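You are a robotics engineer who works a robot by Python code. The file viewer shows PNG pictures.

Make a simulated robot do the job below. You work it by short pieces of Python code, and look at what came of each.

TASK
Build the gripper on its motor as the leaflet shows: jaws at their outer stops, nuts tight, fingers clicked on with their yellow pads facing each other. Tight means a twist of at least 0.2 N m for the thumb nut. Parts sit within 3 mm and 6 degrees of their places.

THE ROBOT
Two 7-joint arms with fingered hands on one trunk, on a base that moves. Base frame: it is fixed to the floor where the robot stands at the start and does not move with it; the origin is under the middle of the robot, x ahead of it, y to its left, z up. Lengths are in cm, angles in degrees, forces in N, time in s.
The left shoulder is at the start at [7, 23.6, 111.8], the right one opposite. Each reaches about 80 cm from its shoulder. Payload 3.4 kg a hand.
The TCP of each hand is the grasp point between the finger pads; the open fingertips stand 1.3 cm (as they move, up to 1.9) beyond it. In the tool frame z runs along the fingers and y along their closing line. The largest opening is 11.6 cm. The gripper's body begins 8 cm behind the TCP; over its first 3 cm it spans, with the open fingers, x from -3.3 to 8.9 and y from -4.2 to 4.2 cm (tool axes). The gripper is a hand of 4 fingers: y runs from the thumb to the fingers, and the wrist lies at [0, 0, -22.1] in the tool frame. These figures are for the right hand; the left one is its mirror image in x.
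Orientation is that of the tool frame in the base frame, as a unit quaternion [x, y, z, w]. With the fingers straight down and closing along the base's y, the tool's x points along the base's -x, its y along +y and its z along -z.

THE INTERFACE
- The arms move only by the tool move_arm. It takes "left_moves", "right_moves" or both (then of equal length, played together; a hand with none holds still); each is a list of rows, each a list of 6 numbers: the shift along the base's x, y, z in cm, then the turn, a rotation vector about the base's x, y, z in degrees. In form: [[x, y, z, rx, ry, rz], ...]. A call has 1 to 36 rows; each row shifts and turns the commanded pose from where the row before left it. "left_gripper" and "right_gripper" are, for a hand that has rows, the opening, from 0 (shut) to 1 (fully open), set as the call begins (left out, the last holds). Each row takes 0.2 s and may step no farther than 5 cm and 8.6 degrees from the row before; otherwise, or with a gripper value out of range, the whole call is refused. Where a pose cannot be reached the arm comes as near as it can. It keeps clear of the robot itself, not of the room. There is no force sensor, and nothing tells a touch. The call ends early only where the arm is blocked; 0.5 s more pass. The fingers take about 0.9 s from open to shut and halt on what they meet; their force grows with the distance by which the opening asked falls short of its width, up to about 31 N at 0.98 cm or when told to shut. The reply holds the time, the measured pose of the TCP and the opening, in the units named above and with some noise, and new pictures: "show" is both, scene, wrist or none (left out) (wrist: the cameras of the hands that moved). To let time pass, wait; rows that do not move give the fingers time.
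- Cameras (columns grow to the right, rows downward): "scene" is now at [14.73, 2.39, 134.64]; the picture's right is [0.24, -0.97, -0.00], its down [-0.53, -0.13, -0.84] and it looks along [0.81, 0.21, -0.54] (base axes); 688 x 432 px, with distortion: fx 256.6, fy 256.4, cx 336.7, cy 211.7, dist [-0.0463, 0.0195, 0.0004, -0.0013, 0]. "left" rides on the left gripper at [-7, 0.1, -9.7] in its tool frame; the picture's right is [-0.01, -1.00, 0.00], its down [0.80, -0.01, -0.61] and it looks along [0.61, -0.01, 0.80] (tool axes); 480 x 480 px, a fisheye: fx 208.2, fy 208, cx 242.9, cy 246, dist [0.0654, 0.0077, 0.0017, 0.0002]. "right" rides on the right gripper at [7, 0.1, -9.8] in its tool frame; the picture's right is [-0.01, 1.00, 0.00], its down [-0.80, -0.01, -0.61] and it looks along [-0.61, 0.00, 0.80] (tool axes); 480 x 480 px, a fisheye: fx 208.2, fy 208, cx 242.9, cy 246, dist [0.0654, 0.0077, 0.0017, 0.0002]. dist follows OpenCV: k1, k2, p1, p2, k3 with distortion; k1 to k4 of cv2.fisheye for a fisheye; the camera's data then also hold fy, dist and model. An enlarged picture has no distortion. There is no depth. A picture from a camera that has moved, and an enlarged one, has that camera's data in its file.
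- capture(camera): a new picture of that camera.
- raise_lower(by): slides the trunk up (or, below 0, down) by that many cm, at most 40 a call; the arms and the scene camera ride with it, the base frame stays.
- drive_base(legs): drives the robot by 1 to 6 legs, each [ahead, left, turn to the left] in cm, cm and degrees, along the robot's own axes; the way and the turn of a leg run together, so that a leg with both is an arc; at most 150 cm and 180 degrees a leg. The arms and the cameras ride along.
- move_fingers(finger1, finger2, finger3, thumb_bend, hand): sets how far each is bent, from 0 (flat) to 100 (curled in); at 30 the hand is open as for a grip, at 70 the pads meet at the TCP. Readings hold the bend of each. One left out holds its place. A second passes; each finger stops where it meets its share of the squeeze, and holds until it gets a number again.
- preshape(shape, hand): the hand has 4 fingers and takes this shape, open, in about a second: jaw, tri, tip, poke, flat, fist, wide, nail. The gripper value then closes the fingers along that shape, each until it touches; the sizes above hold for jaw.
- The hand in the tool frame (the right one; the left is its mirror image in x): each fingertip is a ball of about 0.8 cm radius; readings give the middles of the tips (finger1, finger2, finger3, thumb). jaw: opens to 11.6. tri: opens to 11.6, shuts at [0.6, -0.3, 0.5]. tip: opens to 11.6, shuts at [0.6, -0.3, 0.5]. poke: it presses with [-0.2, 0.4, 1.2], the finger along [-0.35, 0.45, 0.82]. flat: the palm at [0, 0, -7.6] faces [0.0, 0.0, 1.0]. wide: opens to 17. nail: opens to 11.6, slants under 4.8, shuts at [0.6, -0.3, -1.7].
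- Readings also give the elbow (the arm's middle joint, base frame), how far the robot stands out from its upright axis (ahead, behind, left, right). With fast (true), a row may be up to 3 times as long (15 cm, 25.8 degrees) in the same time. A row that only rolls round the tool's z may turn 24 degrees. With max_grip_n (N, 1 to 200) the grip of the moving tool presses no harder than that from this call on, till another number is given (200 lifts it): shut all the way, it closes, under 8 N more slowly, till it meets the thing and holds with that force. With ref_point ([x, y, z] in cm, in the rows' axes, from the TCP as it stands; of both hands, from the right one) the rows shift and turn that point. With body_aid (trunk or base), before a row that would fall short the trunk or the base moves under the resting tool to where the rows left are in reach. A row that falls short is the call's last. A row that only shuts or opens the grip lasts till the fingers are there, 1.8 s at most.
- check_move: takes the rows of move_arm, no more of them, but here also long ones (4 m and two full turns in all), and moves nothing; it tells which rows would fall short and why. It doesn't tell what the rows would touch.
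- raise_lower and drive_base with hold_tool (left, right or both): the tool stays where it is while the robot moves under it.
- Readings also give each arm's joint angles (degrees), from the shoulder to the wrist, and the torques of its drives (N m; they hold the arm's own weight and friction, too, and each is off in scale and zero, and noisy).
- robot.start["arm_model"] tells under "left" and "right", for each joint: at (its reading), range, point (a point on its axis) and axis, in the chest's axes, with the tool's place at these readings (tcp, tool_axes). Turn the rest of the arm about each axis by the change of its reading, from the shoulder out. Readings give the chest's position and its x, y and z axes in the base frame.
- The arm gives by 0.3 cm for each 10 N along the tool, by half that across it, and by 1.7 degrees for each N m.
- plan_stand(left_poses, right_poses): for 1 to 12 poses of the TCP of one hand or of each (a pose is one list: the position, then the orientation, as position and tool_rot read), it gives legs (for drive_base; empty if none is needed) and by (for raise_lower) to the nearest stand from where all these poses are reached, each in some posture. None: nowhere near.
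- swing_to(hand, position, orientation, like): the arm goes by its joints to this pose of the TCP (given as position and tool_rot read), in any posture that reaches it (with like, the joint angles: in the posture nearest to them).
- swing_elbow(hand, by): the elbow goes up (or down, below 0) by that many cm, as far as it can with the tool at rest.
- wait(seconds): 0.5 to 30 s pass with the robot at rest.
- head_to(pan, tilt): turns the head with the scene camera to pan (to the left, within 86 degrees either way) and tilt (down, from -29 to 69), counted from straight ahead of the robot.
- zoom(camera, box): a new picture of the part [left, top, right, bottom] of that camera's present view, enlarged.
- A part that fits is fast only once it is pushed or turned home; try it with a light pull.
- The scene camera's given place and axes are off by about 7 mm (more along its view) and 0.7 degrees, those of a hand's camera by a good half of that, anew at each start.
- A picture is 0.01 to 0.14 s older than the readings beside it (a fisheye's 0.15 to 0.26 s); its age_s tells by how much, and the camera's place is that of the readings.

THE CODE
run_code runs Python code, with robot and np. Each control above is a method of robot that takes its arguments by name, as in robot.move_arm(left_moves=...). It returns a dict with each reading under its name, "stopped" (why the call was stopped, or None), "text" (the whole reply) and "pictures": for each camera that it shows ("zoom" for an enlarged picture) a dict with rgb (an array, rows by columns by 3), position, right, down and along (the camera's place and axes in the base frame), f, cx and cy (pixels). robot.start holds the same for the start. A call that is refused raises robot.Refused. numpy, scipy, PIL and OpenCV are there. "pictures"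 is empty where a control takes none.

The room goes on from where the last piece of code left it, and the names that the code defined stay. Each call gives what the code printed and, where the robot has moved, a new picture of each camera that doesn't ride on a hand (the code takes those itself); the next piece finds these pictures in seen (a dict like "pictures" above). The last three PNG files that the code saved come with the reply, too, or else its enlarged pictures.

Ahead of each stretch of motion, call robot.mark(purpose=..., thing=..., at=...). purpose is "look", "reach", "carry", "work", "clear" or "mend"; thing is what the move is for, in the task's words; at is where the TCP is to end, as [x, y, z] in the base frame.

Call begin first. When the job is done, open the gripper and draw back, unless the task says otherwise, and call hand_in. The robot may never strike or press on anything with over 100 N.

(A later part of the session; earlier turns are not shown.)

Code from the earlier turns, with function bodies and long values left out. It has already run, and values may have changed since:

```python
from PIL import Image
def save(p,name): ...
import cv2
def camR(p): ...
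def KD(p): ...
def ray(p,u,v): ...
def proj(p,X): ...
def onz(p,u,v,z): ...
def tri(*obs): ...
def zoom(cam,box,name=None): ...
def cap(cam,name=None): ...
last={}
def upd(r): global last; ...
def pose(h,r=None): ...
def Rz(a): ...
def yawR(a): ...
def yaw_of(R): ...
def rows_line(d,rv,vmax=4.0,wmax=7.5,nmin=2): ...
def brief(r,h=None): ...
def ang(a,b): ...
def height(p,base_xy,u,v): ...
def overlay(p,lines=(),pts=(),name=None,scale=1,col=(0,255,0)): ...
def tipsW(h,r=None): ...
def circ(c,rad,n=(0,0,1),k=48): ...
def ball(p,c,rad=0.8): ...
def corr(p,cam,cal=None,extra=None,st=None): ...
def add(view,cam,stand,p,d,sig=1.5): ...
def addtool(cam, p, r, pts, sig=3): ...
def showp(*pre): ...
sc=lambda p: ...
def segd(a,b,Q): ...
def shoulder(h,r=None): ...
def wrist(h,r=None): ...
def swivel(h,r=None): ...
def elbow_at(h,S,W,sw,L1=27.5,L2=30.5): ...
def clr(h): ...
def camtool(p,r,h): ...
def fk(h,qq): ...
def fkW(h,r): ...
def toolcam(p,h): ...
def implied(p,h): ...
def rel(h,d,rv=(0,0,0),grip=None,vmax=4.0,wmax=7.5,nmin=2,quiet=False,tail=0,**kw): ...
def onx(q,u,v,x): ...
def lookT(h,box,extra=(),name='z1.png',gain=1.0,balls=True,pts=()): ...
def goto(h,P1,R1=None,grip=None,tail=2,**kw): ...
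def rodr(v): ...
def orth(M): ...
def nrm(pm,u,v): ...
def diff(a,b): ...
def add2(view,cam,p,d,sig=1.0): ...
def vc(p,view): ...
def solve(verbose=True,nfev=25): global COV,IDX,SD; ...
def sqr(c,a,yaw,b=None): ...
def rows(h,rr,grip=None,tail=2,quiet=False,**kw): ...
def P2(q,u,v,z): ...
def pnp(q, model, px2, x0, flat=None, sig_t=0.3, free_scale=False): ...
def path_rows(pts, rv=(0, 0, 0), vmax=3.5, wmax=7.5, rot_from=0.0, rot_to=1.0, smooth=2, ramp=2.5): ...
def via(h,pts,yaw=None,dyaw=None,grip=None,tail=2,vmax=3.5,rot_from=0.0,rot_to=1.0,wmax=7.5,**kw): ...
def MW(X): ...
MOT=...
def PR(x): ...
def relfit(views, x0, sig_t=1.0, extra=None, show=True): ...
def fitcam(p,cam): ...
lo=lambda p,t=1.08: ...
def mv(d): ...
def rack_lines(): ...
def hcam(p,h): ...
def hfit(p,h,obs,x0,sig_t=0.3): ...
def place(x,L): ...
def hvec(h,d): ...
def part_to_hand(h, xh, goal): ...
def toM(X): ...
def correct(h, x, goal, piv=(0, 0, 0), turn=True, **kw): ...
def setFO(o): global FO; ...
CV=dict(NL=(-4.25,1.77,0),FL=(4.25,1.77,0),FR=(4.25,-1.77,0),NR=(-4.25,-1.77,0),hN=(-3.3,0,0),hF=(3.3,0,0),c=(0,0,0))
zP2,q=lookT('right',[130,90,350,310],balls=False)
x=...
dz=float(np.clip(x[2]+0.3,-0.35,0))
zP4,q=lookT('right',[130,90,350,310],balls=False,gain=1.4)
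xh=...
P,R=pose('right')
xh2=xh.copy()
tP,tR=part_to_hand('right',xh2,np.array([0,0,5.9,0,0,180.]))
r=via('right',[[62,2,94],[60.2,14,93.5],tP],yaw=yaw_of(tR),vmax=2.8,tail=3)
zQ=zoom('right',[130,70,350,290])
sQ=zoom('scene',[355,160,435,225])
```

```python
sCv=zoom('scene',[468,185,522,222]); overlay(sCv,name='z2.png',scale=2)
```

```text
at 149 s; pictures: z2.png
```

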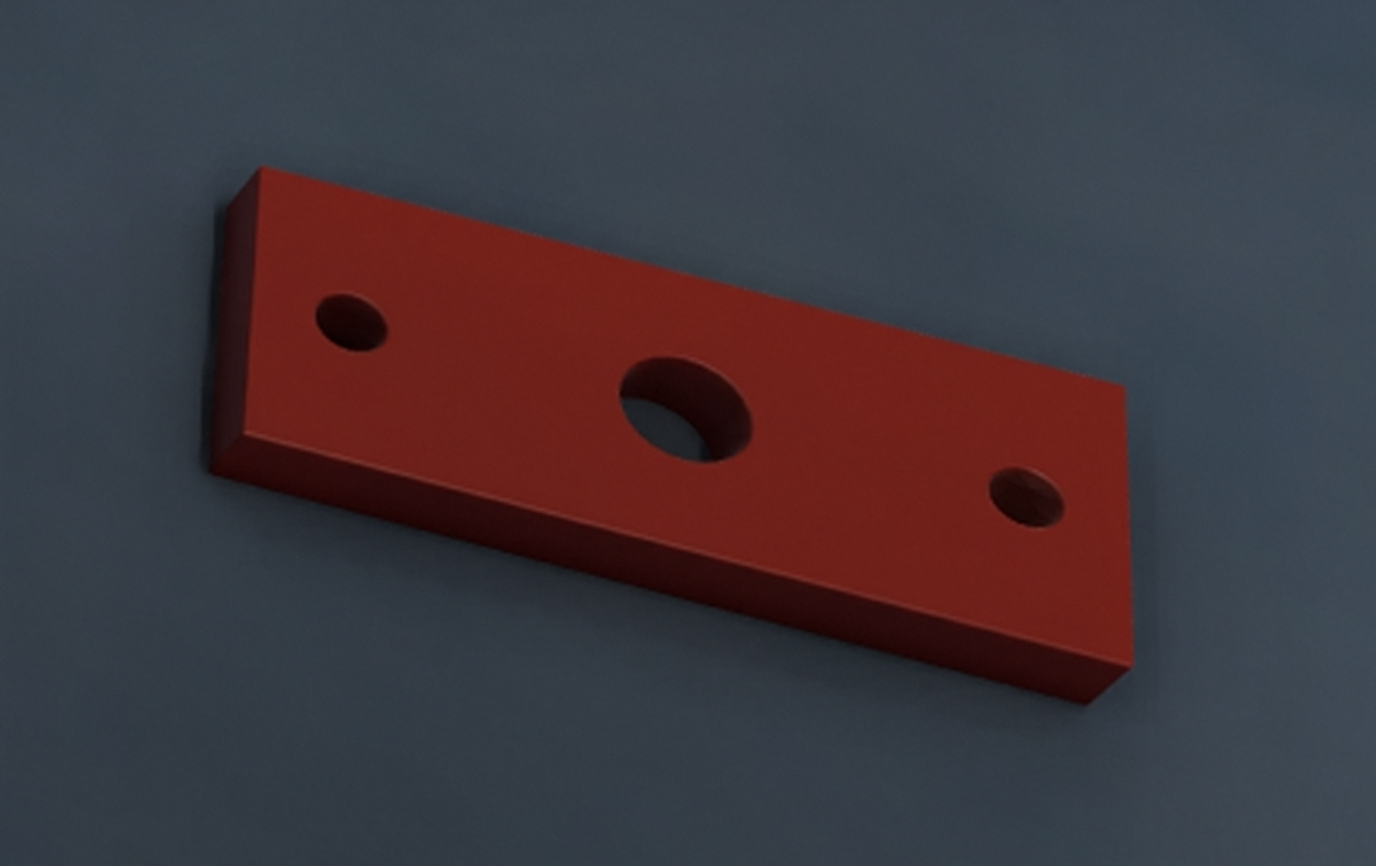

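```python
q=corr(sCv,'scene')
hs=[P2(q,*k,80.76) for k in [(352,322),(686,409),(1026,497)]]; CV_C=hs[1]; CV_Y=ang(hs[2],hs[0])[0]; print(hs,CV_Y)
robot.mark(purpose="mend",thing="cover",at=[CV_C[0],CV_C[1],81.3])
r=via('right',[[60.5,12,93.5],[65,-3,91],[CV_C[0],CV_C[1],84.5]],yaw=CV_Y,grip=0.4,max_grip_n=6,tail=3)
zP,q=lookT('right',[150,110,330,300],balls=False)
```

```text
[array([68.598, -4.876, 80.76 ]), array([68.306, -8.146, 80.76 ]), array([ 68.021, -11.412,  80.76 ])] 85.0
t=152.0 stopped=None
right: P=[68.22 -8.24 84.59] yaw=85.2 zaxis=[-0.006 -0.005 -1.   ] w=4.62 q=[77.6, 48.6, -80.0, 84.7, 81.7, -90.2, -139.4] elbow=[41.73, -23.81, 107.44]
   tips=[[1.87, 3.12, 0.54], [-1.88, 3.07, 0.56], [-1.85, -3.08, 0.47], [1.86, -3.08, 0.37]] bend=[54.0, 54.0, 54.0, 54.0] tq=[11.7, 0.57, 6.0, 1.15, 0.0, -0.1, 0.19]
base=[14.77, 18.53, 0.3] chest=[14.82, 18.42, 111.19]
at 152 s; pictures: scene, z1.png
```

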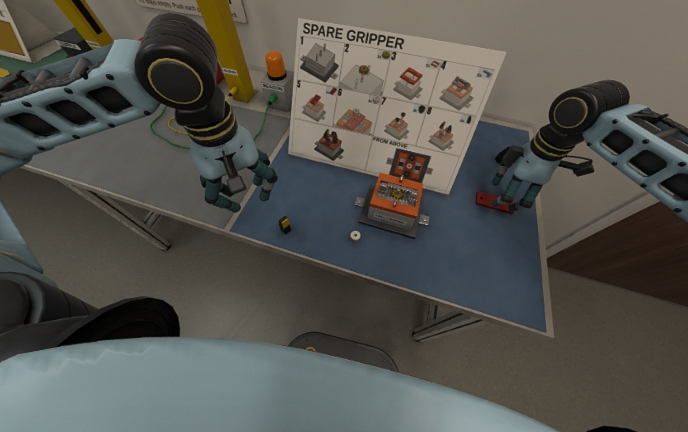

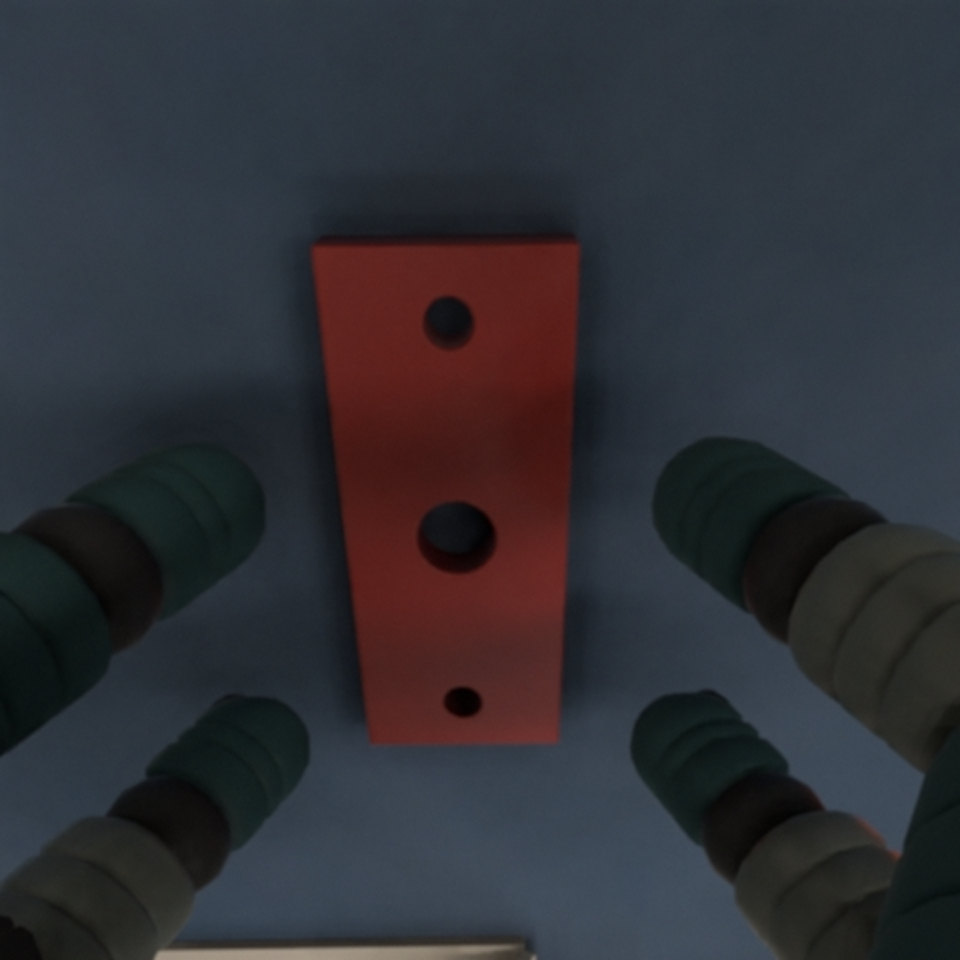

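```python
x=hfit(zP,'right',[(CV['NR'],(311,245)),(CV['NL'],(580,243)),(CV['FL'],(559,744)),(CV['FR'],(370,744)),(CV['hN'],(448.5,323)),(CV['c'],(457,538)),(CV['hF'],(463,702))],[0,0,-3.7,0,0,0])
r=rel('right',hvec('right',[x[0],x[1],0])+[0,0,x[2]+0.36],[0,0,x[5]],vmax=1.1,tail=2)
zP2,q=lookT('right',[150,110,330,300],balls=False)
```

```text
pose [ 0.033 -0.244 -3.493  0.026  0.016 -0.133] +- [0.021 0.012 0.051 0.292 0.277 0.179] rms 0.41
t=153.3 stopped=None
right: P=[68.3  -8.07 81.54] yaw=85.2 zaxis=[-0.006 -0.005 -1.   ] w=4.62 q=[74.8, 47.6, -81.8, 82.8, 80.2, -86.0, -139.9] elbow=[41.84, -23.01, 106.59]
   tips=[[1.87, 3.12, 0.54], [-1.88, 3.07, 0.56], [-1.85, -3.08, 0.47], [1.86, -3.08, 0.37]] bend=[54.0, 54.0, 54.0, 54.0] tq=[11.3, 1.97, 6.0, 1.52, -0.06, 0.03, 0.19]
base=[14.77, 18.53, 0.3] chest=[14.78, 18.34, 111.59]
at 153 s; pictures: scene, z1.png
```

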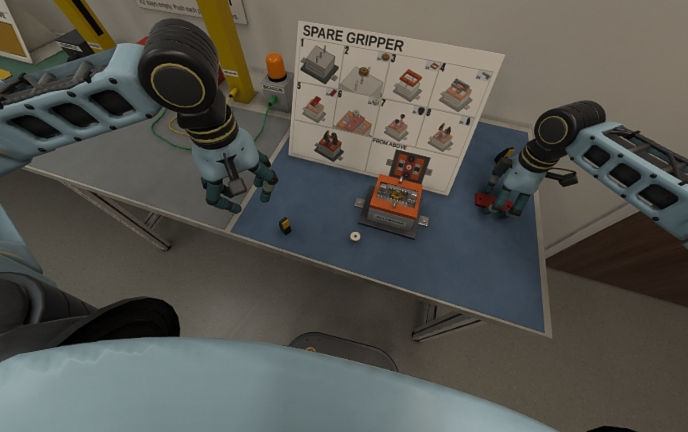

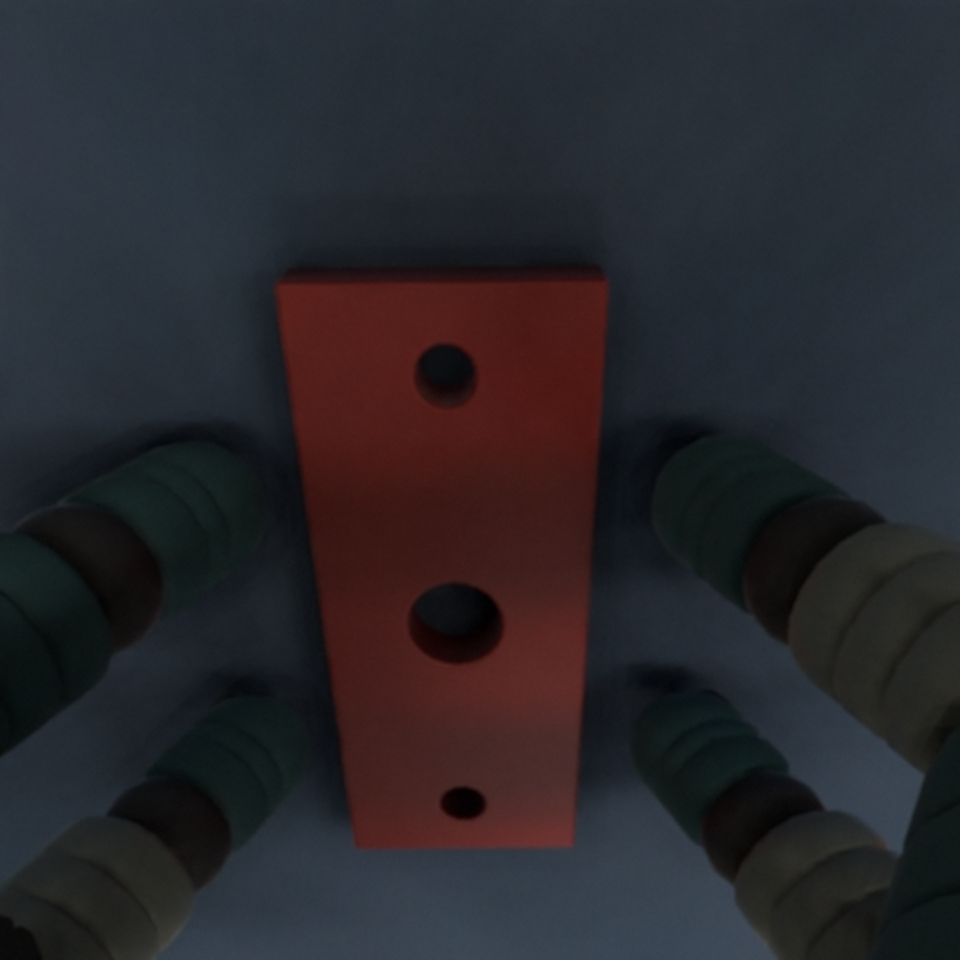

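```python
x=hfit(zP2,'right',[(CV['NR'],(276,283)),(CV['NL'],(609,281)),(CV['FL'],(574,848)),(CV['FR'],(357,849)),(CV['hN'],(446,376)),(CV['c'],(456,623)),(CV['hF'],(463.5,803)),(CV['NRb'],(288,269)),(CV['NLb'],(601,267))],[0,0,-0.5,0,0,0])
dz=float(np.clip(x[2]+0.25,-0.4,0))
r=rel('right',hvec('right',[x[0],x[1],0])+[0,0,dz],tail=1)
r=rows('right',[[0]*6],grip=0.0,tail=0,max_grip_n=6)
r=rows('right',[[0]*6]*2,tail=0,max_grip_n=10)
zP3,q=lookT('right',[150,110,330,300],balls=False,name='z2.png')
robot.mark(purpose="carry",thing="cover",at=[60.0,15.6,88.4])
r=rel('right',[0,0,2.0],vmax=0.7,tail=2)
zP4,q=lookT('right',[150,110,330,300],balls=False)
```

```text
pose [-0.09  -0.152 -0.698 -0.007 -0.136 -0.11 ] +- [0.013 0.01  0.031 0.281 0.237 0.137] rms 0.48
t=154.1 stopped=None
right: P=[68.49 -8.23 81.33] yaw=85.4 zaxis=[-0.004 -0.004 -1.   ] w=4.62 q=[74.6, 47.2, -81.8, 81.8, 80.0, -85.6, -140.6] elbow=[42.03, -23.04, 106.69]
   tips=[[1.87, 3.12, 0.54], [-1.88, 3.07, 0.56], [-1.86, -3.14, 0.36], [1.86, -3.08, 0.37]] bend=[54.0, 54.0, 54.0, 54.0] tq=[9.92, 1.57, 4.8, 0.61, -0.14, -0.1, 0.11]
base=[14.77, 18.53, 0.3] chest=[14.74, 18.37, 111.6]
t=154.9 stopped=None
right: P=[68.47 -8.26 81.38] yaw=85.2 zaxis=[-0.006 -0.005 -1.   ] w=3.17 q=[74.6, 47.1, -81.8, 81.6, 80.1, -85.8, -140.7] elbow=[42.03, -23.04, 106.69]
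   tips=[[1.87, 2.61, 0.54], [-1.92, 2.43, 0.5], [-1.96, -2.43, 0.51], [1.87, -2.41, 0.48]] bend=[58.0, 58.0, 59.0, 59.0] tq=[9.89, 0.98, 4.19, 0.82, -0.06, 0.07, 0.11]
base=[14.77, 18.53, 0.3] chest=[14.74, 18.46, 111.63]
t=155.5 stopped=None
right: P=[68.52 -8.27 81.33] yaw=85.2 zaxis=[-0.002 -0.004 -1.   ] w=3.2 q=[74.6, 47.2, -81.8, 81.8, 80.0, -85.6, -140.6] elbow=[42.03, -23.04, 106.69]
   tips=[[1.93, 2.43, 0.48], [-1.82, 2.29, 0.35], [-1.85, -2.24, 0.39], [1.9, -2.31, 0.41]] bend=[59.0, 60.0, 59.0, 59.0] tq=[9.89, 1.06, 4.76, 0.6, 0.12, -0.2, 0.14]
base=[14.77, 18.53, 0.3] chest=[14.78, 18.45, 111.63]
t=157.3 stopped=None
right: P=[68.52 -8.3  83.27] yaw=85.2 zaxis=[-0.006 -0.003 -1.   ] w=0.0 q=[76.2, 47.6, -80.7, 82.7, 80.8, -88.1, -140.4] elbow=[42.13, -23.21, 107.26]
   tips=[[1.89, 0.72, 0.42], [-1.9, 0.73, 0.53], [-1.9, -0.71, 0.52], [1.89, -0.75, 0.47]] bend=[70.0, 70.0, 70.0, 70.0] tq=[11.48, 1.18, 6.0, 1.05, 0.05, 0.0, 0.16]
base=[14.77, 18.53, 0.3] chest=[14.82, 18.44, 111.63]
at 157 s; pictures: scene, z2.png, z1.png
```

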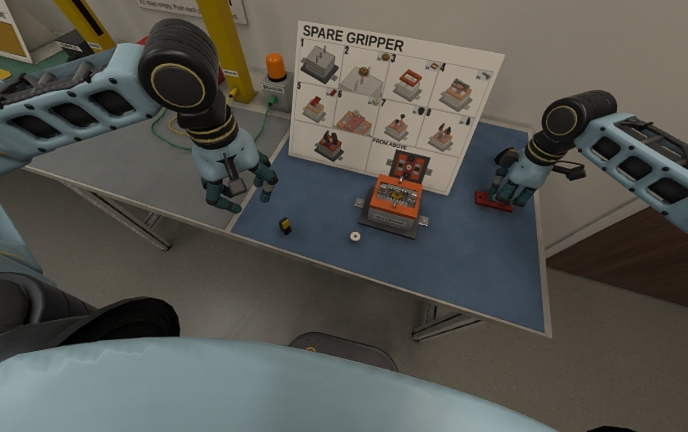

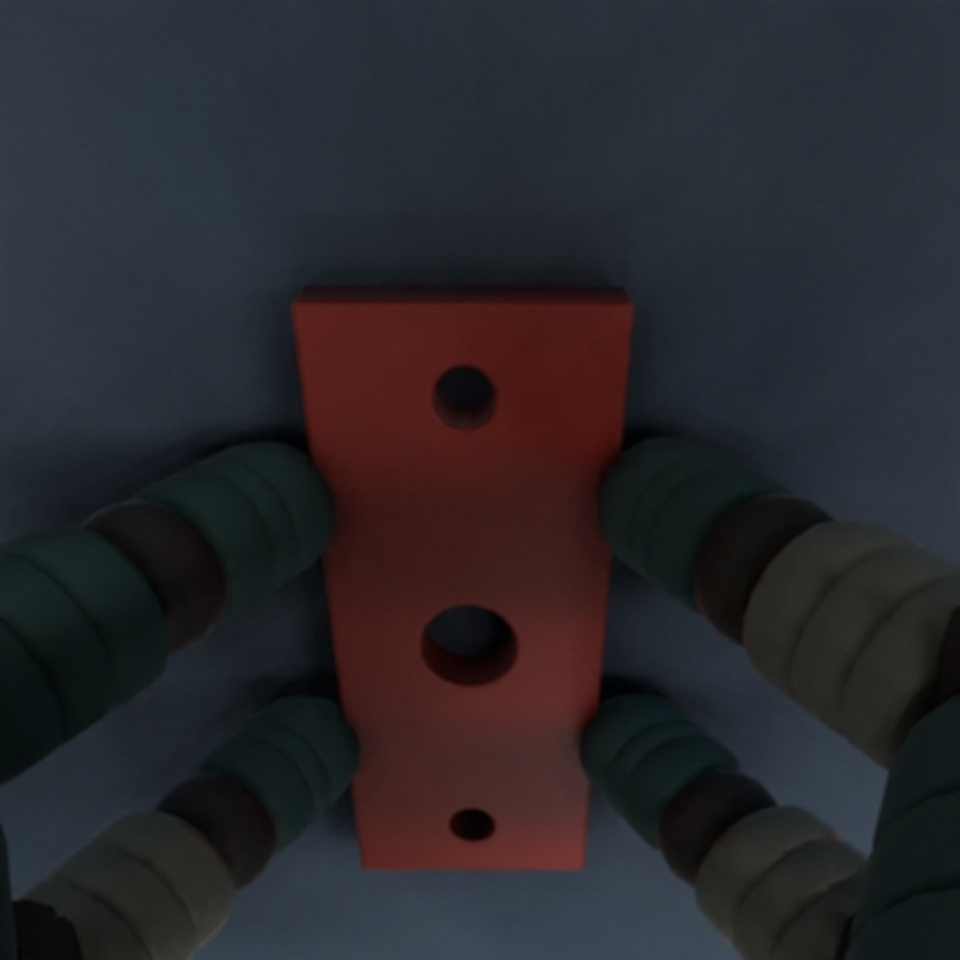

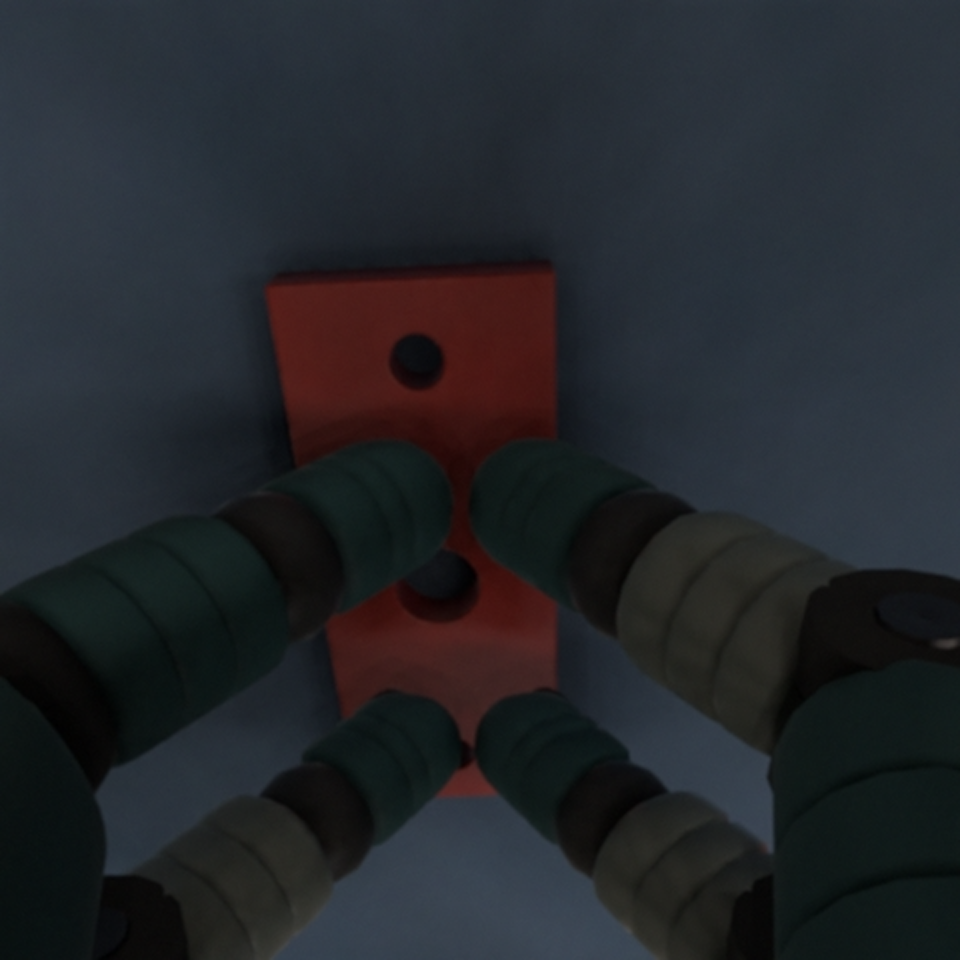

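```python
robot.mark(purpose="mend",thing="cover",at=[68.8,-8.2,80.5])
r=upd(robot.preshape(shape='nail',hand='right')); brief(r,'right')
r=rows('right',[[0]*6],grip=4.6/11.6,tail=2,max_grip_n=5)
zP,q=lookT('right',[120,100,360,320],balls=True,gain=1.4)
z=zoom('scene',[470,160,560,225],'z2.png')
```

```text
t=158.2 stopped=None
right: P=[68.52 -8.3  83.27] yaw=85.2 zaxis=[-0.006 -0.003 -1.   ] w=11.5 q=[76.1, 47.6, -80.7, 82.7, 80.8, -88.1, -140.4] elbow=[42.13, -23.21, 107.26]
   tips=[[1.95, 6.22, 0.67], [-1.89, 6.34, 0.55], [-1.93, -6.09, 0.71], [1.9, -6.31, 0.59]] bend=[33.0, 32.0, 34.0, 30.0] tq=[11.74, 1.52, 5.97, 1.2, 0.0, -0.02, 0.18]
base=[14.77, 18.53, 0.3] chest=[14.82, 18.44, 111.63]
t=160.3 stopped=None
right: P=[68.52 -8.3  83.27] yaw=85.2 zaxis=[-0.006 -0.003 -1.   ] w=4.58 q=[76.1, 47.6, -80.7, 82.7, 80.8, -88.1, -140.4] elbow=[42.13, -23.21, 107.26]
   tips=[[1.86, 2.75, -1.44], [-1.82, 2.84, -1.34], [-1.86, -2.8, -1.32], [1.95, -2.85, -1.39]] bend=[58.0, 59.0, 59.0, 48.0] tq=[11.47, 1.38, 6.14, 1.07, 0.01, -0.01, 0.14]
base=[14.77, 18.53, 0.3] chest=[14.82, 18.44, 111.63]
at 160 s; pictures: scene, z1.png, z2.png
```

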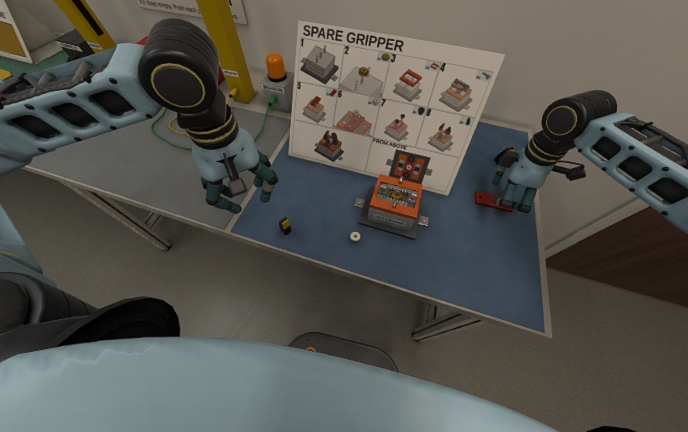

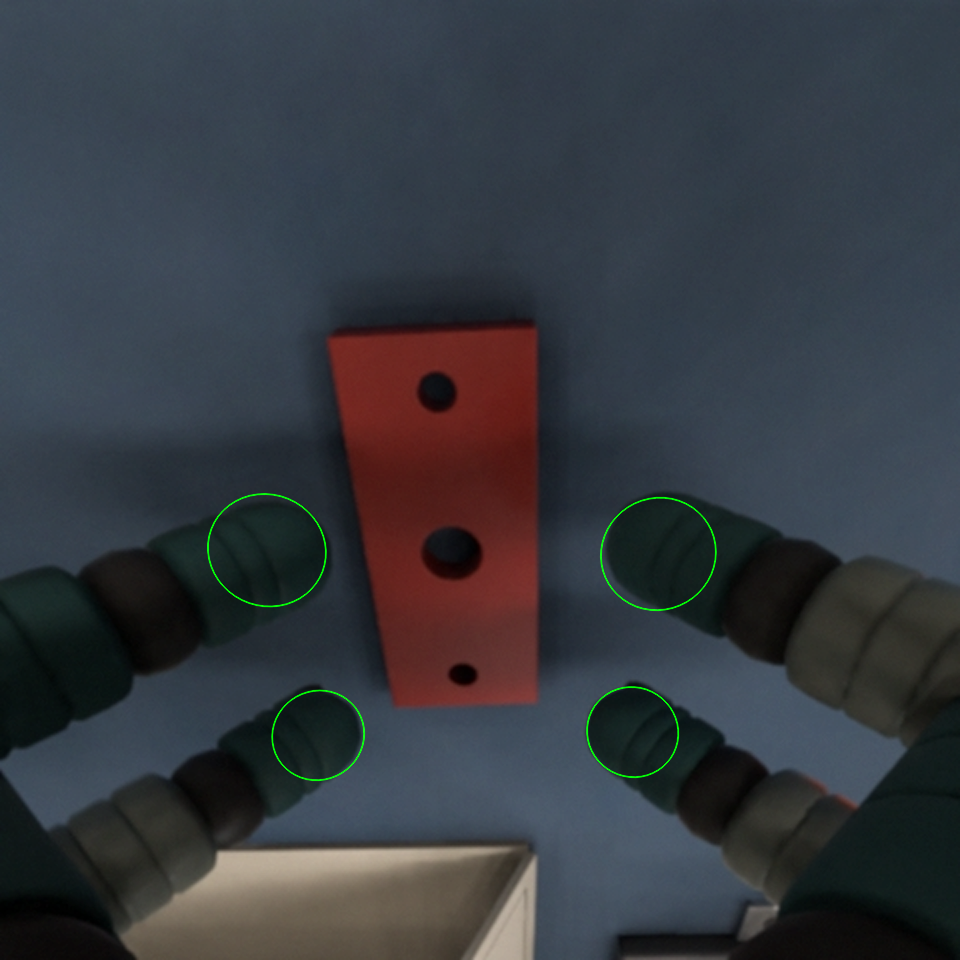

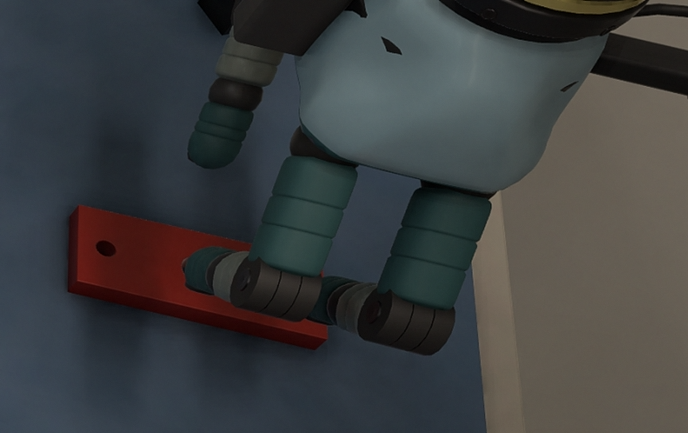

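```python
x=hfit(zP,'right',[(CV['NR'],(329,338)),(CV['NL'],(537,327)),(CV['FL'],(538,702)),(CV['FR'],(394,707)),(CV['hN'],(436.5,392)),(CV['c'],(452,553)),(CV['hF'],(463,675))],[0,0,-2.4,0,0,0])
table=x[2]-0.77; print('table at',table)
r=rel('right',hvec('right',[x[0],x[1],0])+[0,0,table-0.55],[0,0,x[5]],vmax=1.0,tail=2)
zP2,q=lookT('right',[150,130,330,320],balls=True,gain=1.5)
```

```text
pose [ 0.183 -0.482 -2.236 -0.018 -0.042  1.789] +- [0.027 0.016 0.06  0.294 0.283 0.234] rms 0.36
table at -3.005523426081787
t=162.0 stopped=None
right: P=[69.   -8.15 79.57] yaw=87.0 zaxis=[-0.011 -0.005 -1.   ] w=4.59 q=[72.9, 45.2, -81.7, 78.7, 79.0, -84.3, -143.3] elbow=[42.43, -22.29, 105.97]
   tips=[[1.86, 2.75, -1.44], [-1.82, 2.84, -1.34], [-1.86, -2.8, -1.32], [1.95, -2.85, -1.39]] bend=[58.0, 58.0, 59.0, 48.0] tq=[11.14, 2.13, 5.88, 1.51, 0.01, 0.03, 0.17]
base=[14.77, 18.53, 0.3] chest=[14.82, 18.44, 111.63]
at 162 s; pictures: scene, z1.png
```

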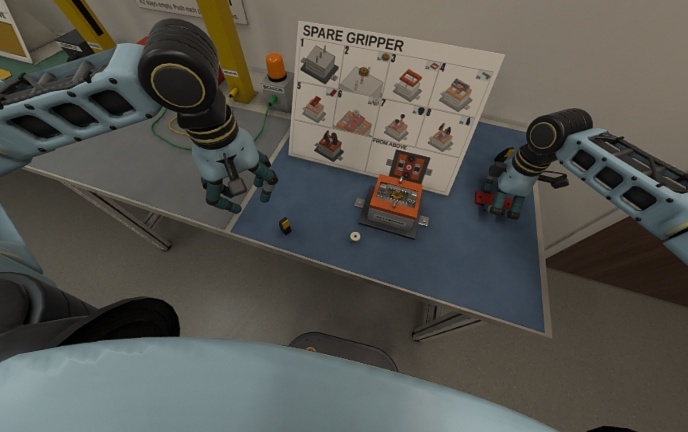

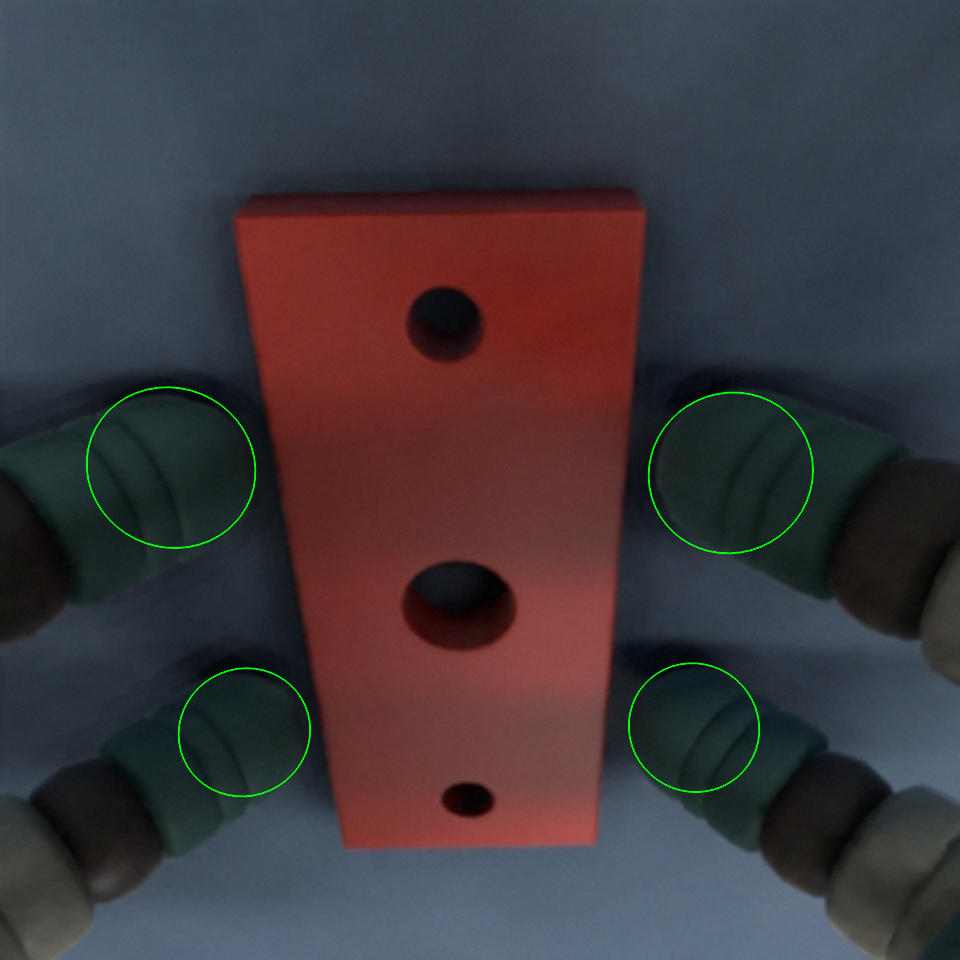

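```python
x=hfit(zP2,'right',[(CV['NR'],(234,218)),(CV['NL'],(647,210)),(CV['FL'],(595,843)),(CV['FR'],(344,848)),(CV['hN'],(445,324)),(CV['c'],(459,605)),(CV['hF'],(468.5,800)),(CV['NRb'],(252,195)),(CV['NLb'],(631,187))],[0,0,1.2,0,0,0])
r=rel('right',hvec('right',[x[0],x[1],0])+[0,0,-0.25],tail=1)
if last['right_joint torques'][2]>5.3: r=rel('right',[0,0,-0.15],tail=1)
r=rows('right',[[0]*6],grip=0.0,tail=0,max_grip_n=5)
r=upd(robot.wait(seconds=0.5)); brief(r,'right')
zP3,q=lookT('right',[150,130,330,320],balls=False,gain=1.5)
```

```text
pose [-0.092 -0.037  1.303 -0.212 -0.15   0.287] +- [0.011 0.008 0.023 0.27  0.202 0.118] rms 0.59
t=162.7 stopped=None
right: P=[69.03 -8.1  79.59] yaw=87.0 zaxis=[-0.01  -0.004 -1.   ] w=4.55 q=[72.7, 45.2, -81.7, 78.4, 79.0, -84.0, -143.5] elbow=[42.42, -22.3, 105.64]
   tips=[[1.86, 2.75, -1.44], [-1.82, 2.84, -1.34], [-1.86, -2.8, -1.32], [1.95, -2.85, -1.39]] bend=[58.0, 58.0, 59.0, 48.0] tq=[10.4, 2.19, 4.94, 0.59, -0.16, -0.07, 0.11]
base=[14.77, 18.53, 0.3] chest=[14.78, 18.47, 111.63]
t=163.6 stopped=None
right: P=[69.12 -8.27 79.5 ] yaw=86.9 zaxis=[-0.01  -0.007 -1.   ] w=3.16 q=[72.7, 45.2, -81.7, 78.4, 78.9, -84.0, -143.5] elbow=[42.42, -22.3, 105.64]
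   tips=[[1.9, 2.44, -1.76], [-2.0, 2.43, -1.73], [-1.89, -2.39, -1.66], [1.9, -2.36, -1.71]] bend=[62.0, 62.0, 63.0, 48.0] tq=[11.63, 1.63, 5.67, 1.43, 0.03, 0.05, 0.18]
base=[14.77, 18.53, 0.3] chest=[14.8, 18.45, 111.63]
t=164.1 stopped=None
right: P=[69.1  -8.16 79.57] yaw=86.9 zaxis=[-0.01  -0.007 -1.   ] w=2.89 q=[72.8, 45.2, -81.7, 78.4, 79.0, -84.1, -143.5] elbow=[42.42, -22.3, 105.64]
   tips=[[1.84, 2.1, -1.82], [-1.93, 2.02, -1.86], [-1.91, -2.17, -1.88], [1.89, -2.17, -1.81]] bend=[65.0, 65.0, 66.0, 48.0] tq=[10.63, 0.64, 4.55, 0.5, -0.05, 0.09, 0.13]
base=[14.77, 18.53, 0.3] chest=[14.66, 18.51, 111.69]
at 164 s; pictures: scene, z1.png
```

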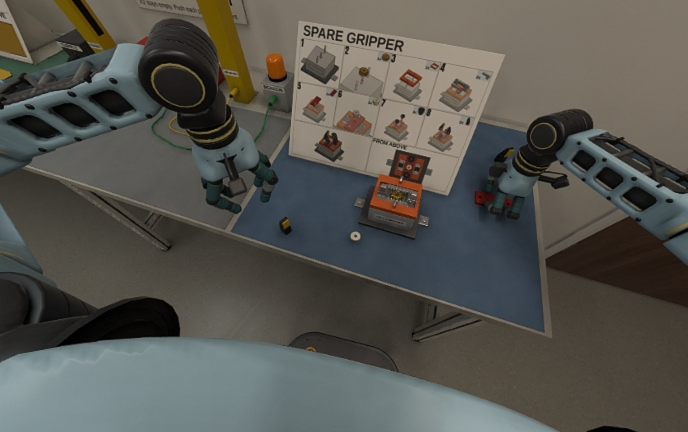

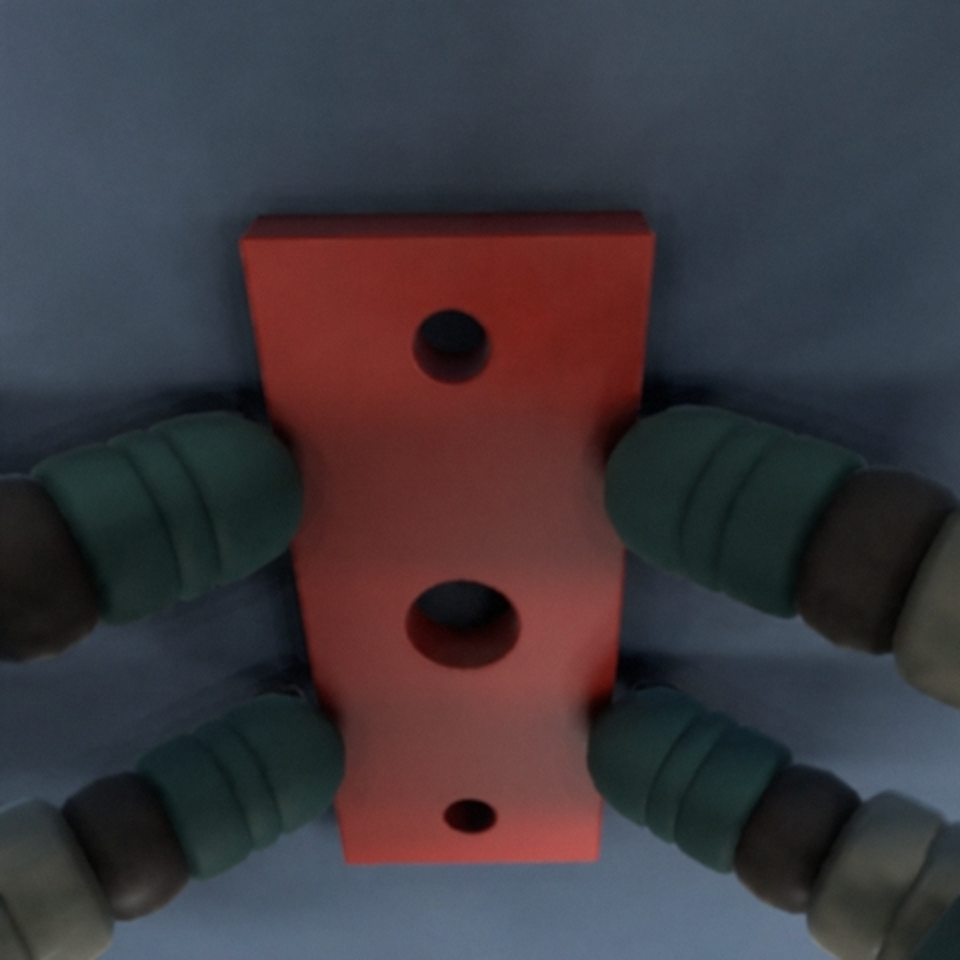

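```python
robot.mark(purpose="carry",thing="cover",at=[60.0,15.6,86.6])
r=rows('right',[[0,0,0.4],[0,0,0.8],[0,0,0.4]],tail=3)
zP4,q=lookT('right',[150,130,330,320],balls=False,gain=1.5)
z=zoom('scene',[470,165,540,225],'z2.png')
```

```text
t=165.7 stopped=None
right: P=[69.14 -8.08 80.88] yaw=87.0 zaxis=[-0.01  -0.007 -1.   ] w=2.56 q=[73.8, 45.5, -81.0, 79.2, 79.4, -85.8, -143.2] elbow=[42.38, -22.8, 106.09]
   tips=[[1.92, 2.07, -1.78], [-1.9, 1.99, -1.73], [-1.89, -2.09, -1.76], [1.85, -2.02, -1.79]] bend=[66.0, 66.0, 67.0, 48.0] tq=[12.22, 1.75, 6.17, 1.01, 0.07, -0.1, 0.1]
base=[14.77, 18.53, 0.3] chest=[14.84, 18.41, 111.64]
at 166 s; pictures: scene, z1.png, z2.png
```

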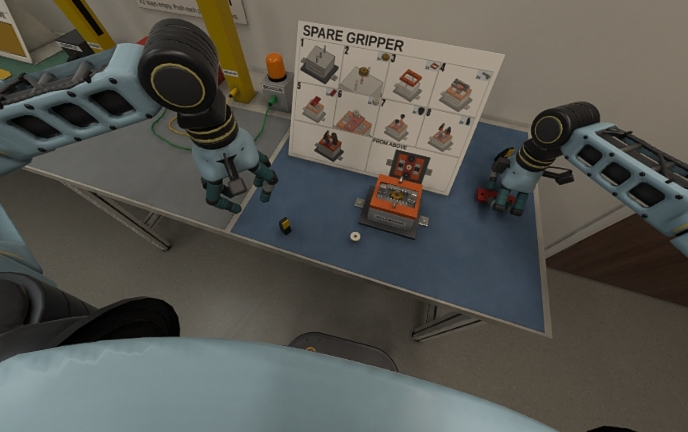

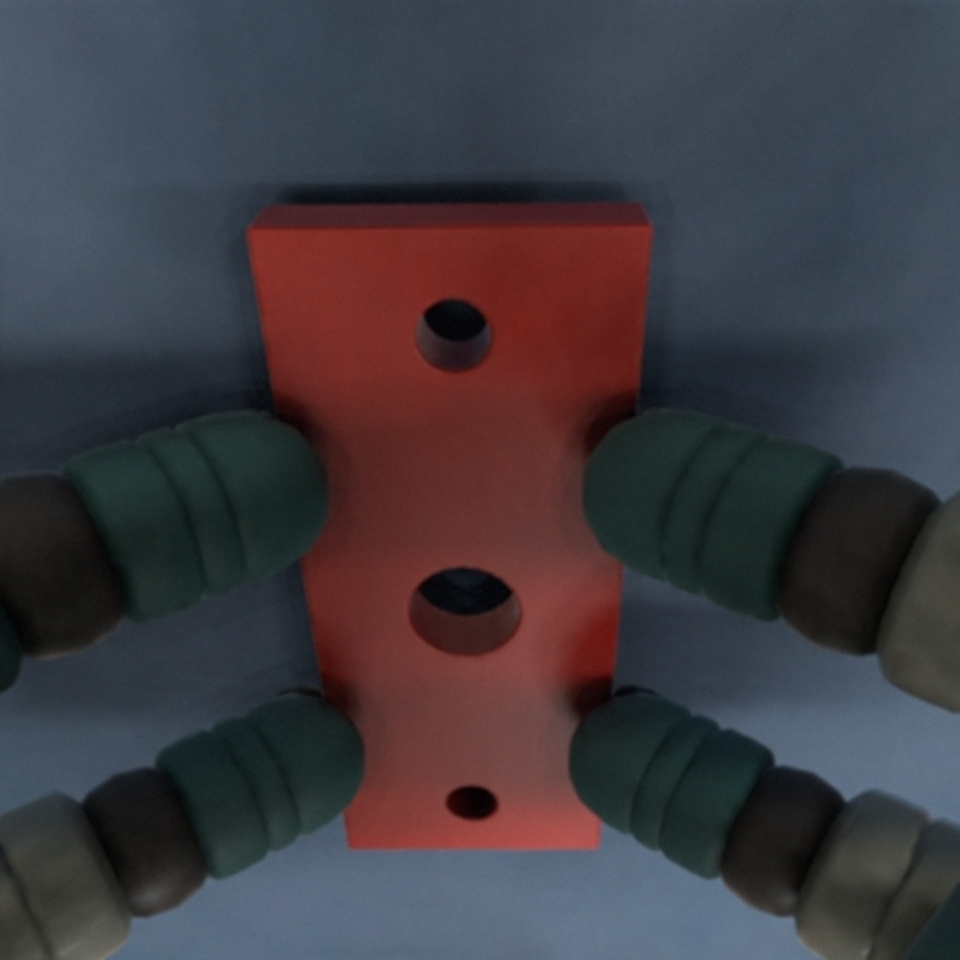

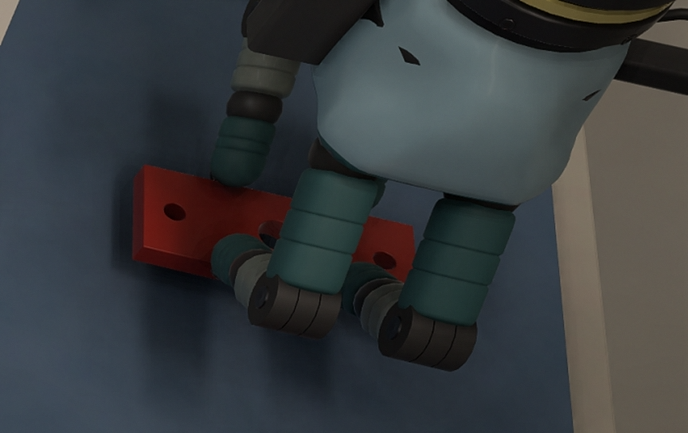

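```python
CVH=[(CV['NR'],(248,229)),(CV['NL'],(653,225)),(CV['FL'],(598,848)),(CV['FR'],(349,849)),(CV['hN'],(454,335)),(CV['c'],(465,611)),(CV['hF'],(472,803)),(CV['NRb'],(266,206)),(CV['NLb'],(639,203))]
xh=hfit(zP4,'right',CVH,[0,0,1.2,0,0,0],sig_t=3)
r=upd(robot.wait(seconds=2.0)); brief(r,'right')
zP5,q=lookT('right',[150,130,330,320],balls=False,gain=1.5)
def redmask(z):
    a=z['rgb'].astype(float); return (a[...,0]>1.35*a[...,1])&(a[...,0]>40)
for z in (zP3,zP4,zP5):
    m=redmask(z); ys,xs=np.nonzero(m[:200]); y2,x2=np.nonzero(m[380:]); print(ys.min(),xs.min(),xs.max(),y2.max()+380,m[:200].sum(),m[380:].sum())
```

```text
pose [ 0.046  0.025  1.229 -0.021 -0.485 -0.015] +- [0.012 0.008 0.025 0.611 0.277 0.135] rms 0.41
t=167.7 stopped=None
right: P=[69.15 -8.12 80.89] yaw=86.9 zaxis=[-0.01  -0.007 -1.   ] w=2.56 q=[73.8, 45.6, -81.0, 79.2, 79.4, -85.8, -143.3] elbow=[42.38, -22.8, 106.09]
   tips=[[1.92, 2.07, -1.78], [-1.9, 1.99, -1.73], [-1.89, -2.09, -1.76], [1.85, -2.02, -1.79]] bend=[66.0, 66.0, 67.0, 48.0] tq=[12.22, 1.18, 6.28, 1.09, 0.01, -0.04, 0.2]
base=[14.77, 18.53, 0.3] chest=[14.84, 18.41, 111.64]
113 119 327 432 15879 6356
102 122 326 424 17894 4920
103 123 326 424 17046 4907
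at 168 s; pictures: scene, z1.png
```

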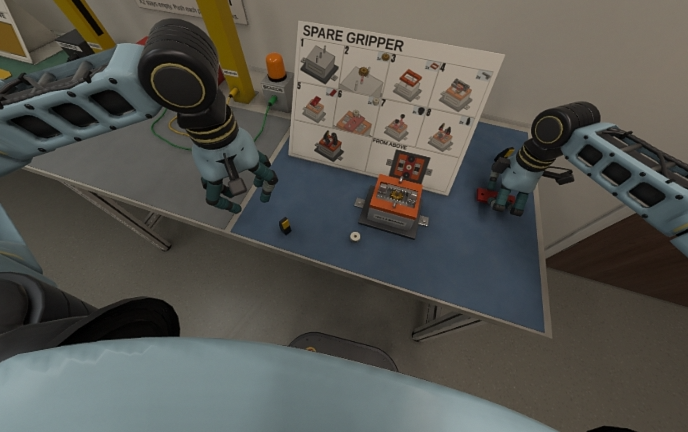

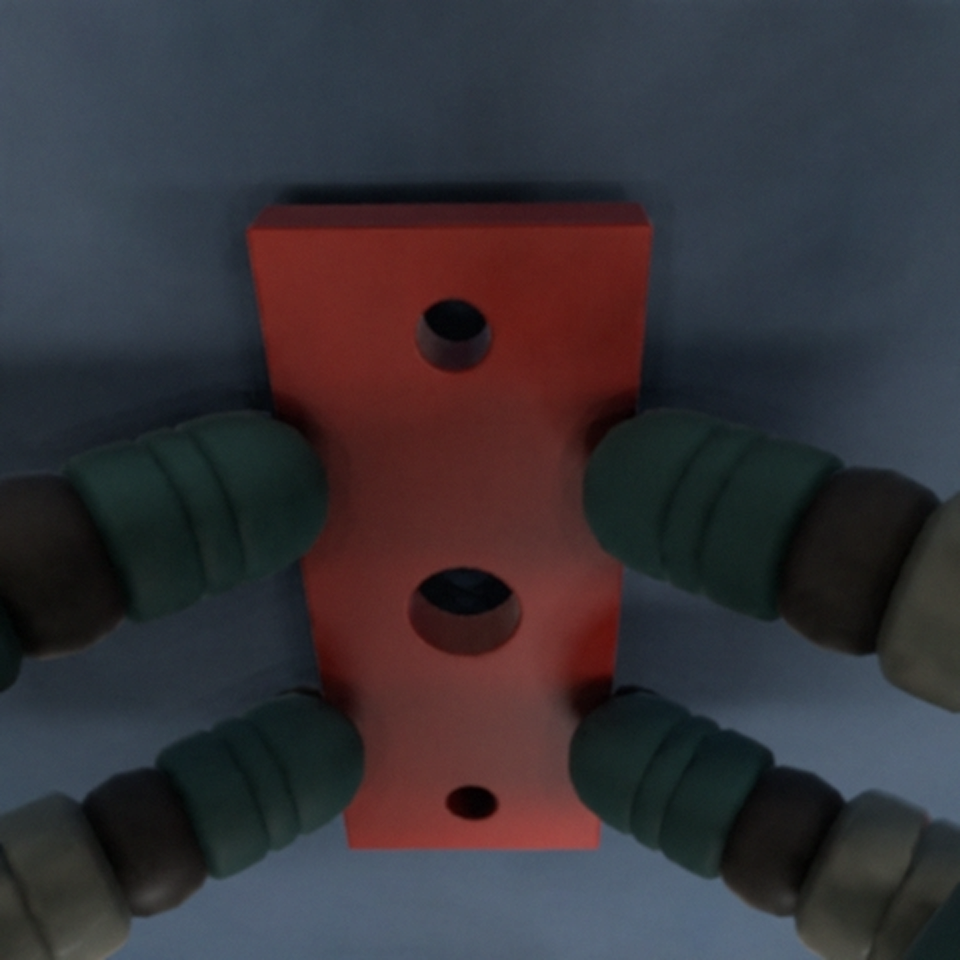

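```python
print(pose('right'), xh, CVH)
print(CV); print(MOT)
```

```text
(array([69.15, -8.12, 80.89]), Rotation.from_matrix(array([[-0.054, -0.999, -0.01 ],
                            [-0.999,  0.054, -0.007],
                            [ 0.007,  0.01 , -1.   ]]))) [ 0.046  0.025  1.229 -0.021 -0.485 -0.015] [((-4.25, -1.77, 0), (248, 229)), ((-4.25, 1.77, 0), (653, 225)), ((4.25, 1.77, 0), (598, 848)), ((4.25, -1.77, 0), (349, 849)), ((-3.3, 0, 0), (454, 335)), ((0, 0, 0), (465, 611)), ((3.3, 0, 0), (472, 803)), ((-4.25, -1.77, -0.77), (266, 206)), ((-4.25, 1.77, -0.77), (639, 203))]
{'NL': (-4.25, 1.77, 0), 'FL': (4.25, 1.77, 0), 'FR': (4.25, -1.77, 0), 'NR': (-4.25, -1.77, 0), 'hN': (-3.3, 0, 0), 'hF': (3.3, 0, 0), 'c': (0, 0, 0), 'NLb': (-4.25, 1.77, -0.77), 'FLb': (4.25, 1.77, -0.77), 'FRb': (4.25, -1.77, -0.77), 'NRb': (-4.25, -1.77, -0.77)}
{'studN': (-3.3, 0, 3.02), 'studF': (3.3, 0, 3.02), 'shaft': (0, 0, 2.33), 'mFL': (-4.24, 4.74, -0.1), 'mFR': (-4.24, -4.74, -0.1), 'mBL': (4.24, 4.74, -0.1), 'mBR': (4.24, -4.74, -0.1), 'baseN': (-3.3, 0, 0), 'baseF': (3.3, 0, 0), 'fNR': (np.float64(-4.25), np.float64(-4.71), np.float64(1.08)), 'fNRb': (np.float64(-4.25), np.float64(-4.71), np.float64(0.0)), 'fNL': (np.float64(-4.25), np.float64(4.79), np.float64(1.08)), 'fNLb': (np.float64(-4.25), np.float64(4.79), np.float64(0.0)), 'fFL': (np.float64(4.25), np.float64(4.79), np.float64(1.08)), 'fFLb': (np.float64(4.25), np.float64(4.79), np.float64(0.0)), 'fFR': (np.float64(4.25), np.float64(-4.71), np.float64(1.08)), 'fFRb': (np.float64(4.25), np.float64(-4.71), np.float64(0.0)), 'wNR': (np.float64(-2.27), np.float64(-4.0), np.float64(1.08)), 'wNRb': (np.float64(-2.27), np.float64(-4.0), np.float64(0.0)), 'wNL': (np.float64(-2.27), np.float64(4.08), np.float64(1.08)),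 'wNLb': (np.float64(-2.27), np.float64(4.08), np.float64(0.0)), 'wFL': (np.float64(2.27), np.float64(4.08), np.float64(1.08)), 'wFLb': (np.float64(2.27), np.float64(4.08), np.float64(0.0)), 'wFR': (np.float64(2.27), np.float64(-4.0), np.float64(1.08)), 'wFRb': (np.float64(2.27), np.float64(-4.0), np.float64(0.0))}
at 168 s; pictures: none, as the robot has not moved
```

```python
s=cap('scene'); Image.fromarray(cv2.resize(s['rgb'],None,fx=2,fy=2,interpolation=cv2.INTER_CUBIC)).save('s.png')
z,q=lookT('right',[150,130,330,320],name='z1.png')
zs=zoom('scene',[355,160,435,225]); overlay(corr(zs,'scene'),pts=[MW(MOT[k]) for k in ('studN','studF','shaft')],name='z2.png',scale=2)
Pg,Rg=part_to_hand('right',xh,np.array([0,0,1.85,0,0,0.]))
print(Pg,yaw_of(Rg),Rg.as_matrix()); print(last['right_fingertips'], last['right_opening'] if 'right_opening' in last else last.keys())
```

```text
[59.942 15.599 86.671] -4.48461196572249 [[-0.997  0.078 -0.008]
 [ 0.078  0.997  0.001]
 [ 0.008  0.    -1.   ]]
[[1.92, 2.07, -1.78], [-1.9, 1.99, -1.73], [-1.89, -2.09, -1.76], [1.85, -2.02, -1.79]] dict_keys(['stopped', 'text', 't', 'left_position', 'left_tool_rot', 'left_gripper_width', 'left_shape', 'left_bend', 'left_fingertips', 'left_joint angles', 'left_joint torques', 'left_elbow', 'right_position', 'right_tool_rot', 'right_gripper_width', 'right_shape', 'right_bend', 'right_fingertips', 'right_joint angles', 'right_joint torques', 'right_elbow', 'trunk travel left (down, up)', 'robot x, y, heading', 'stands out', 'chest position', 'chest axes', 'head pan, tilt', 'pictures'])
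at 168 s; pictures: s.png, z1.png, z2.png
```

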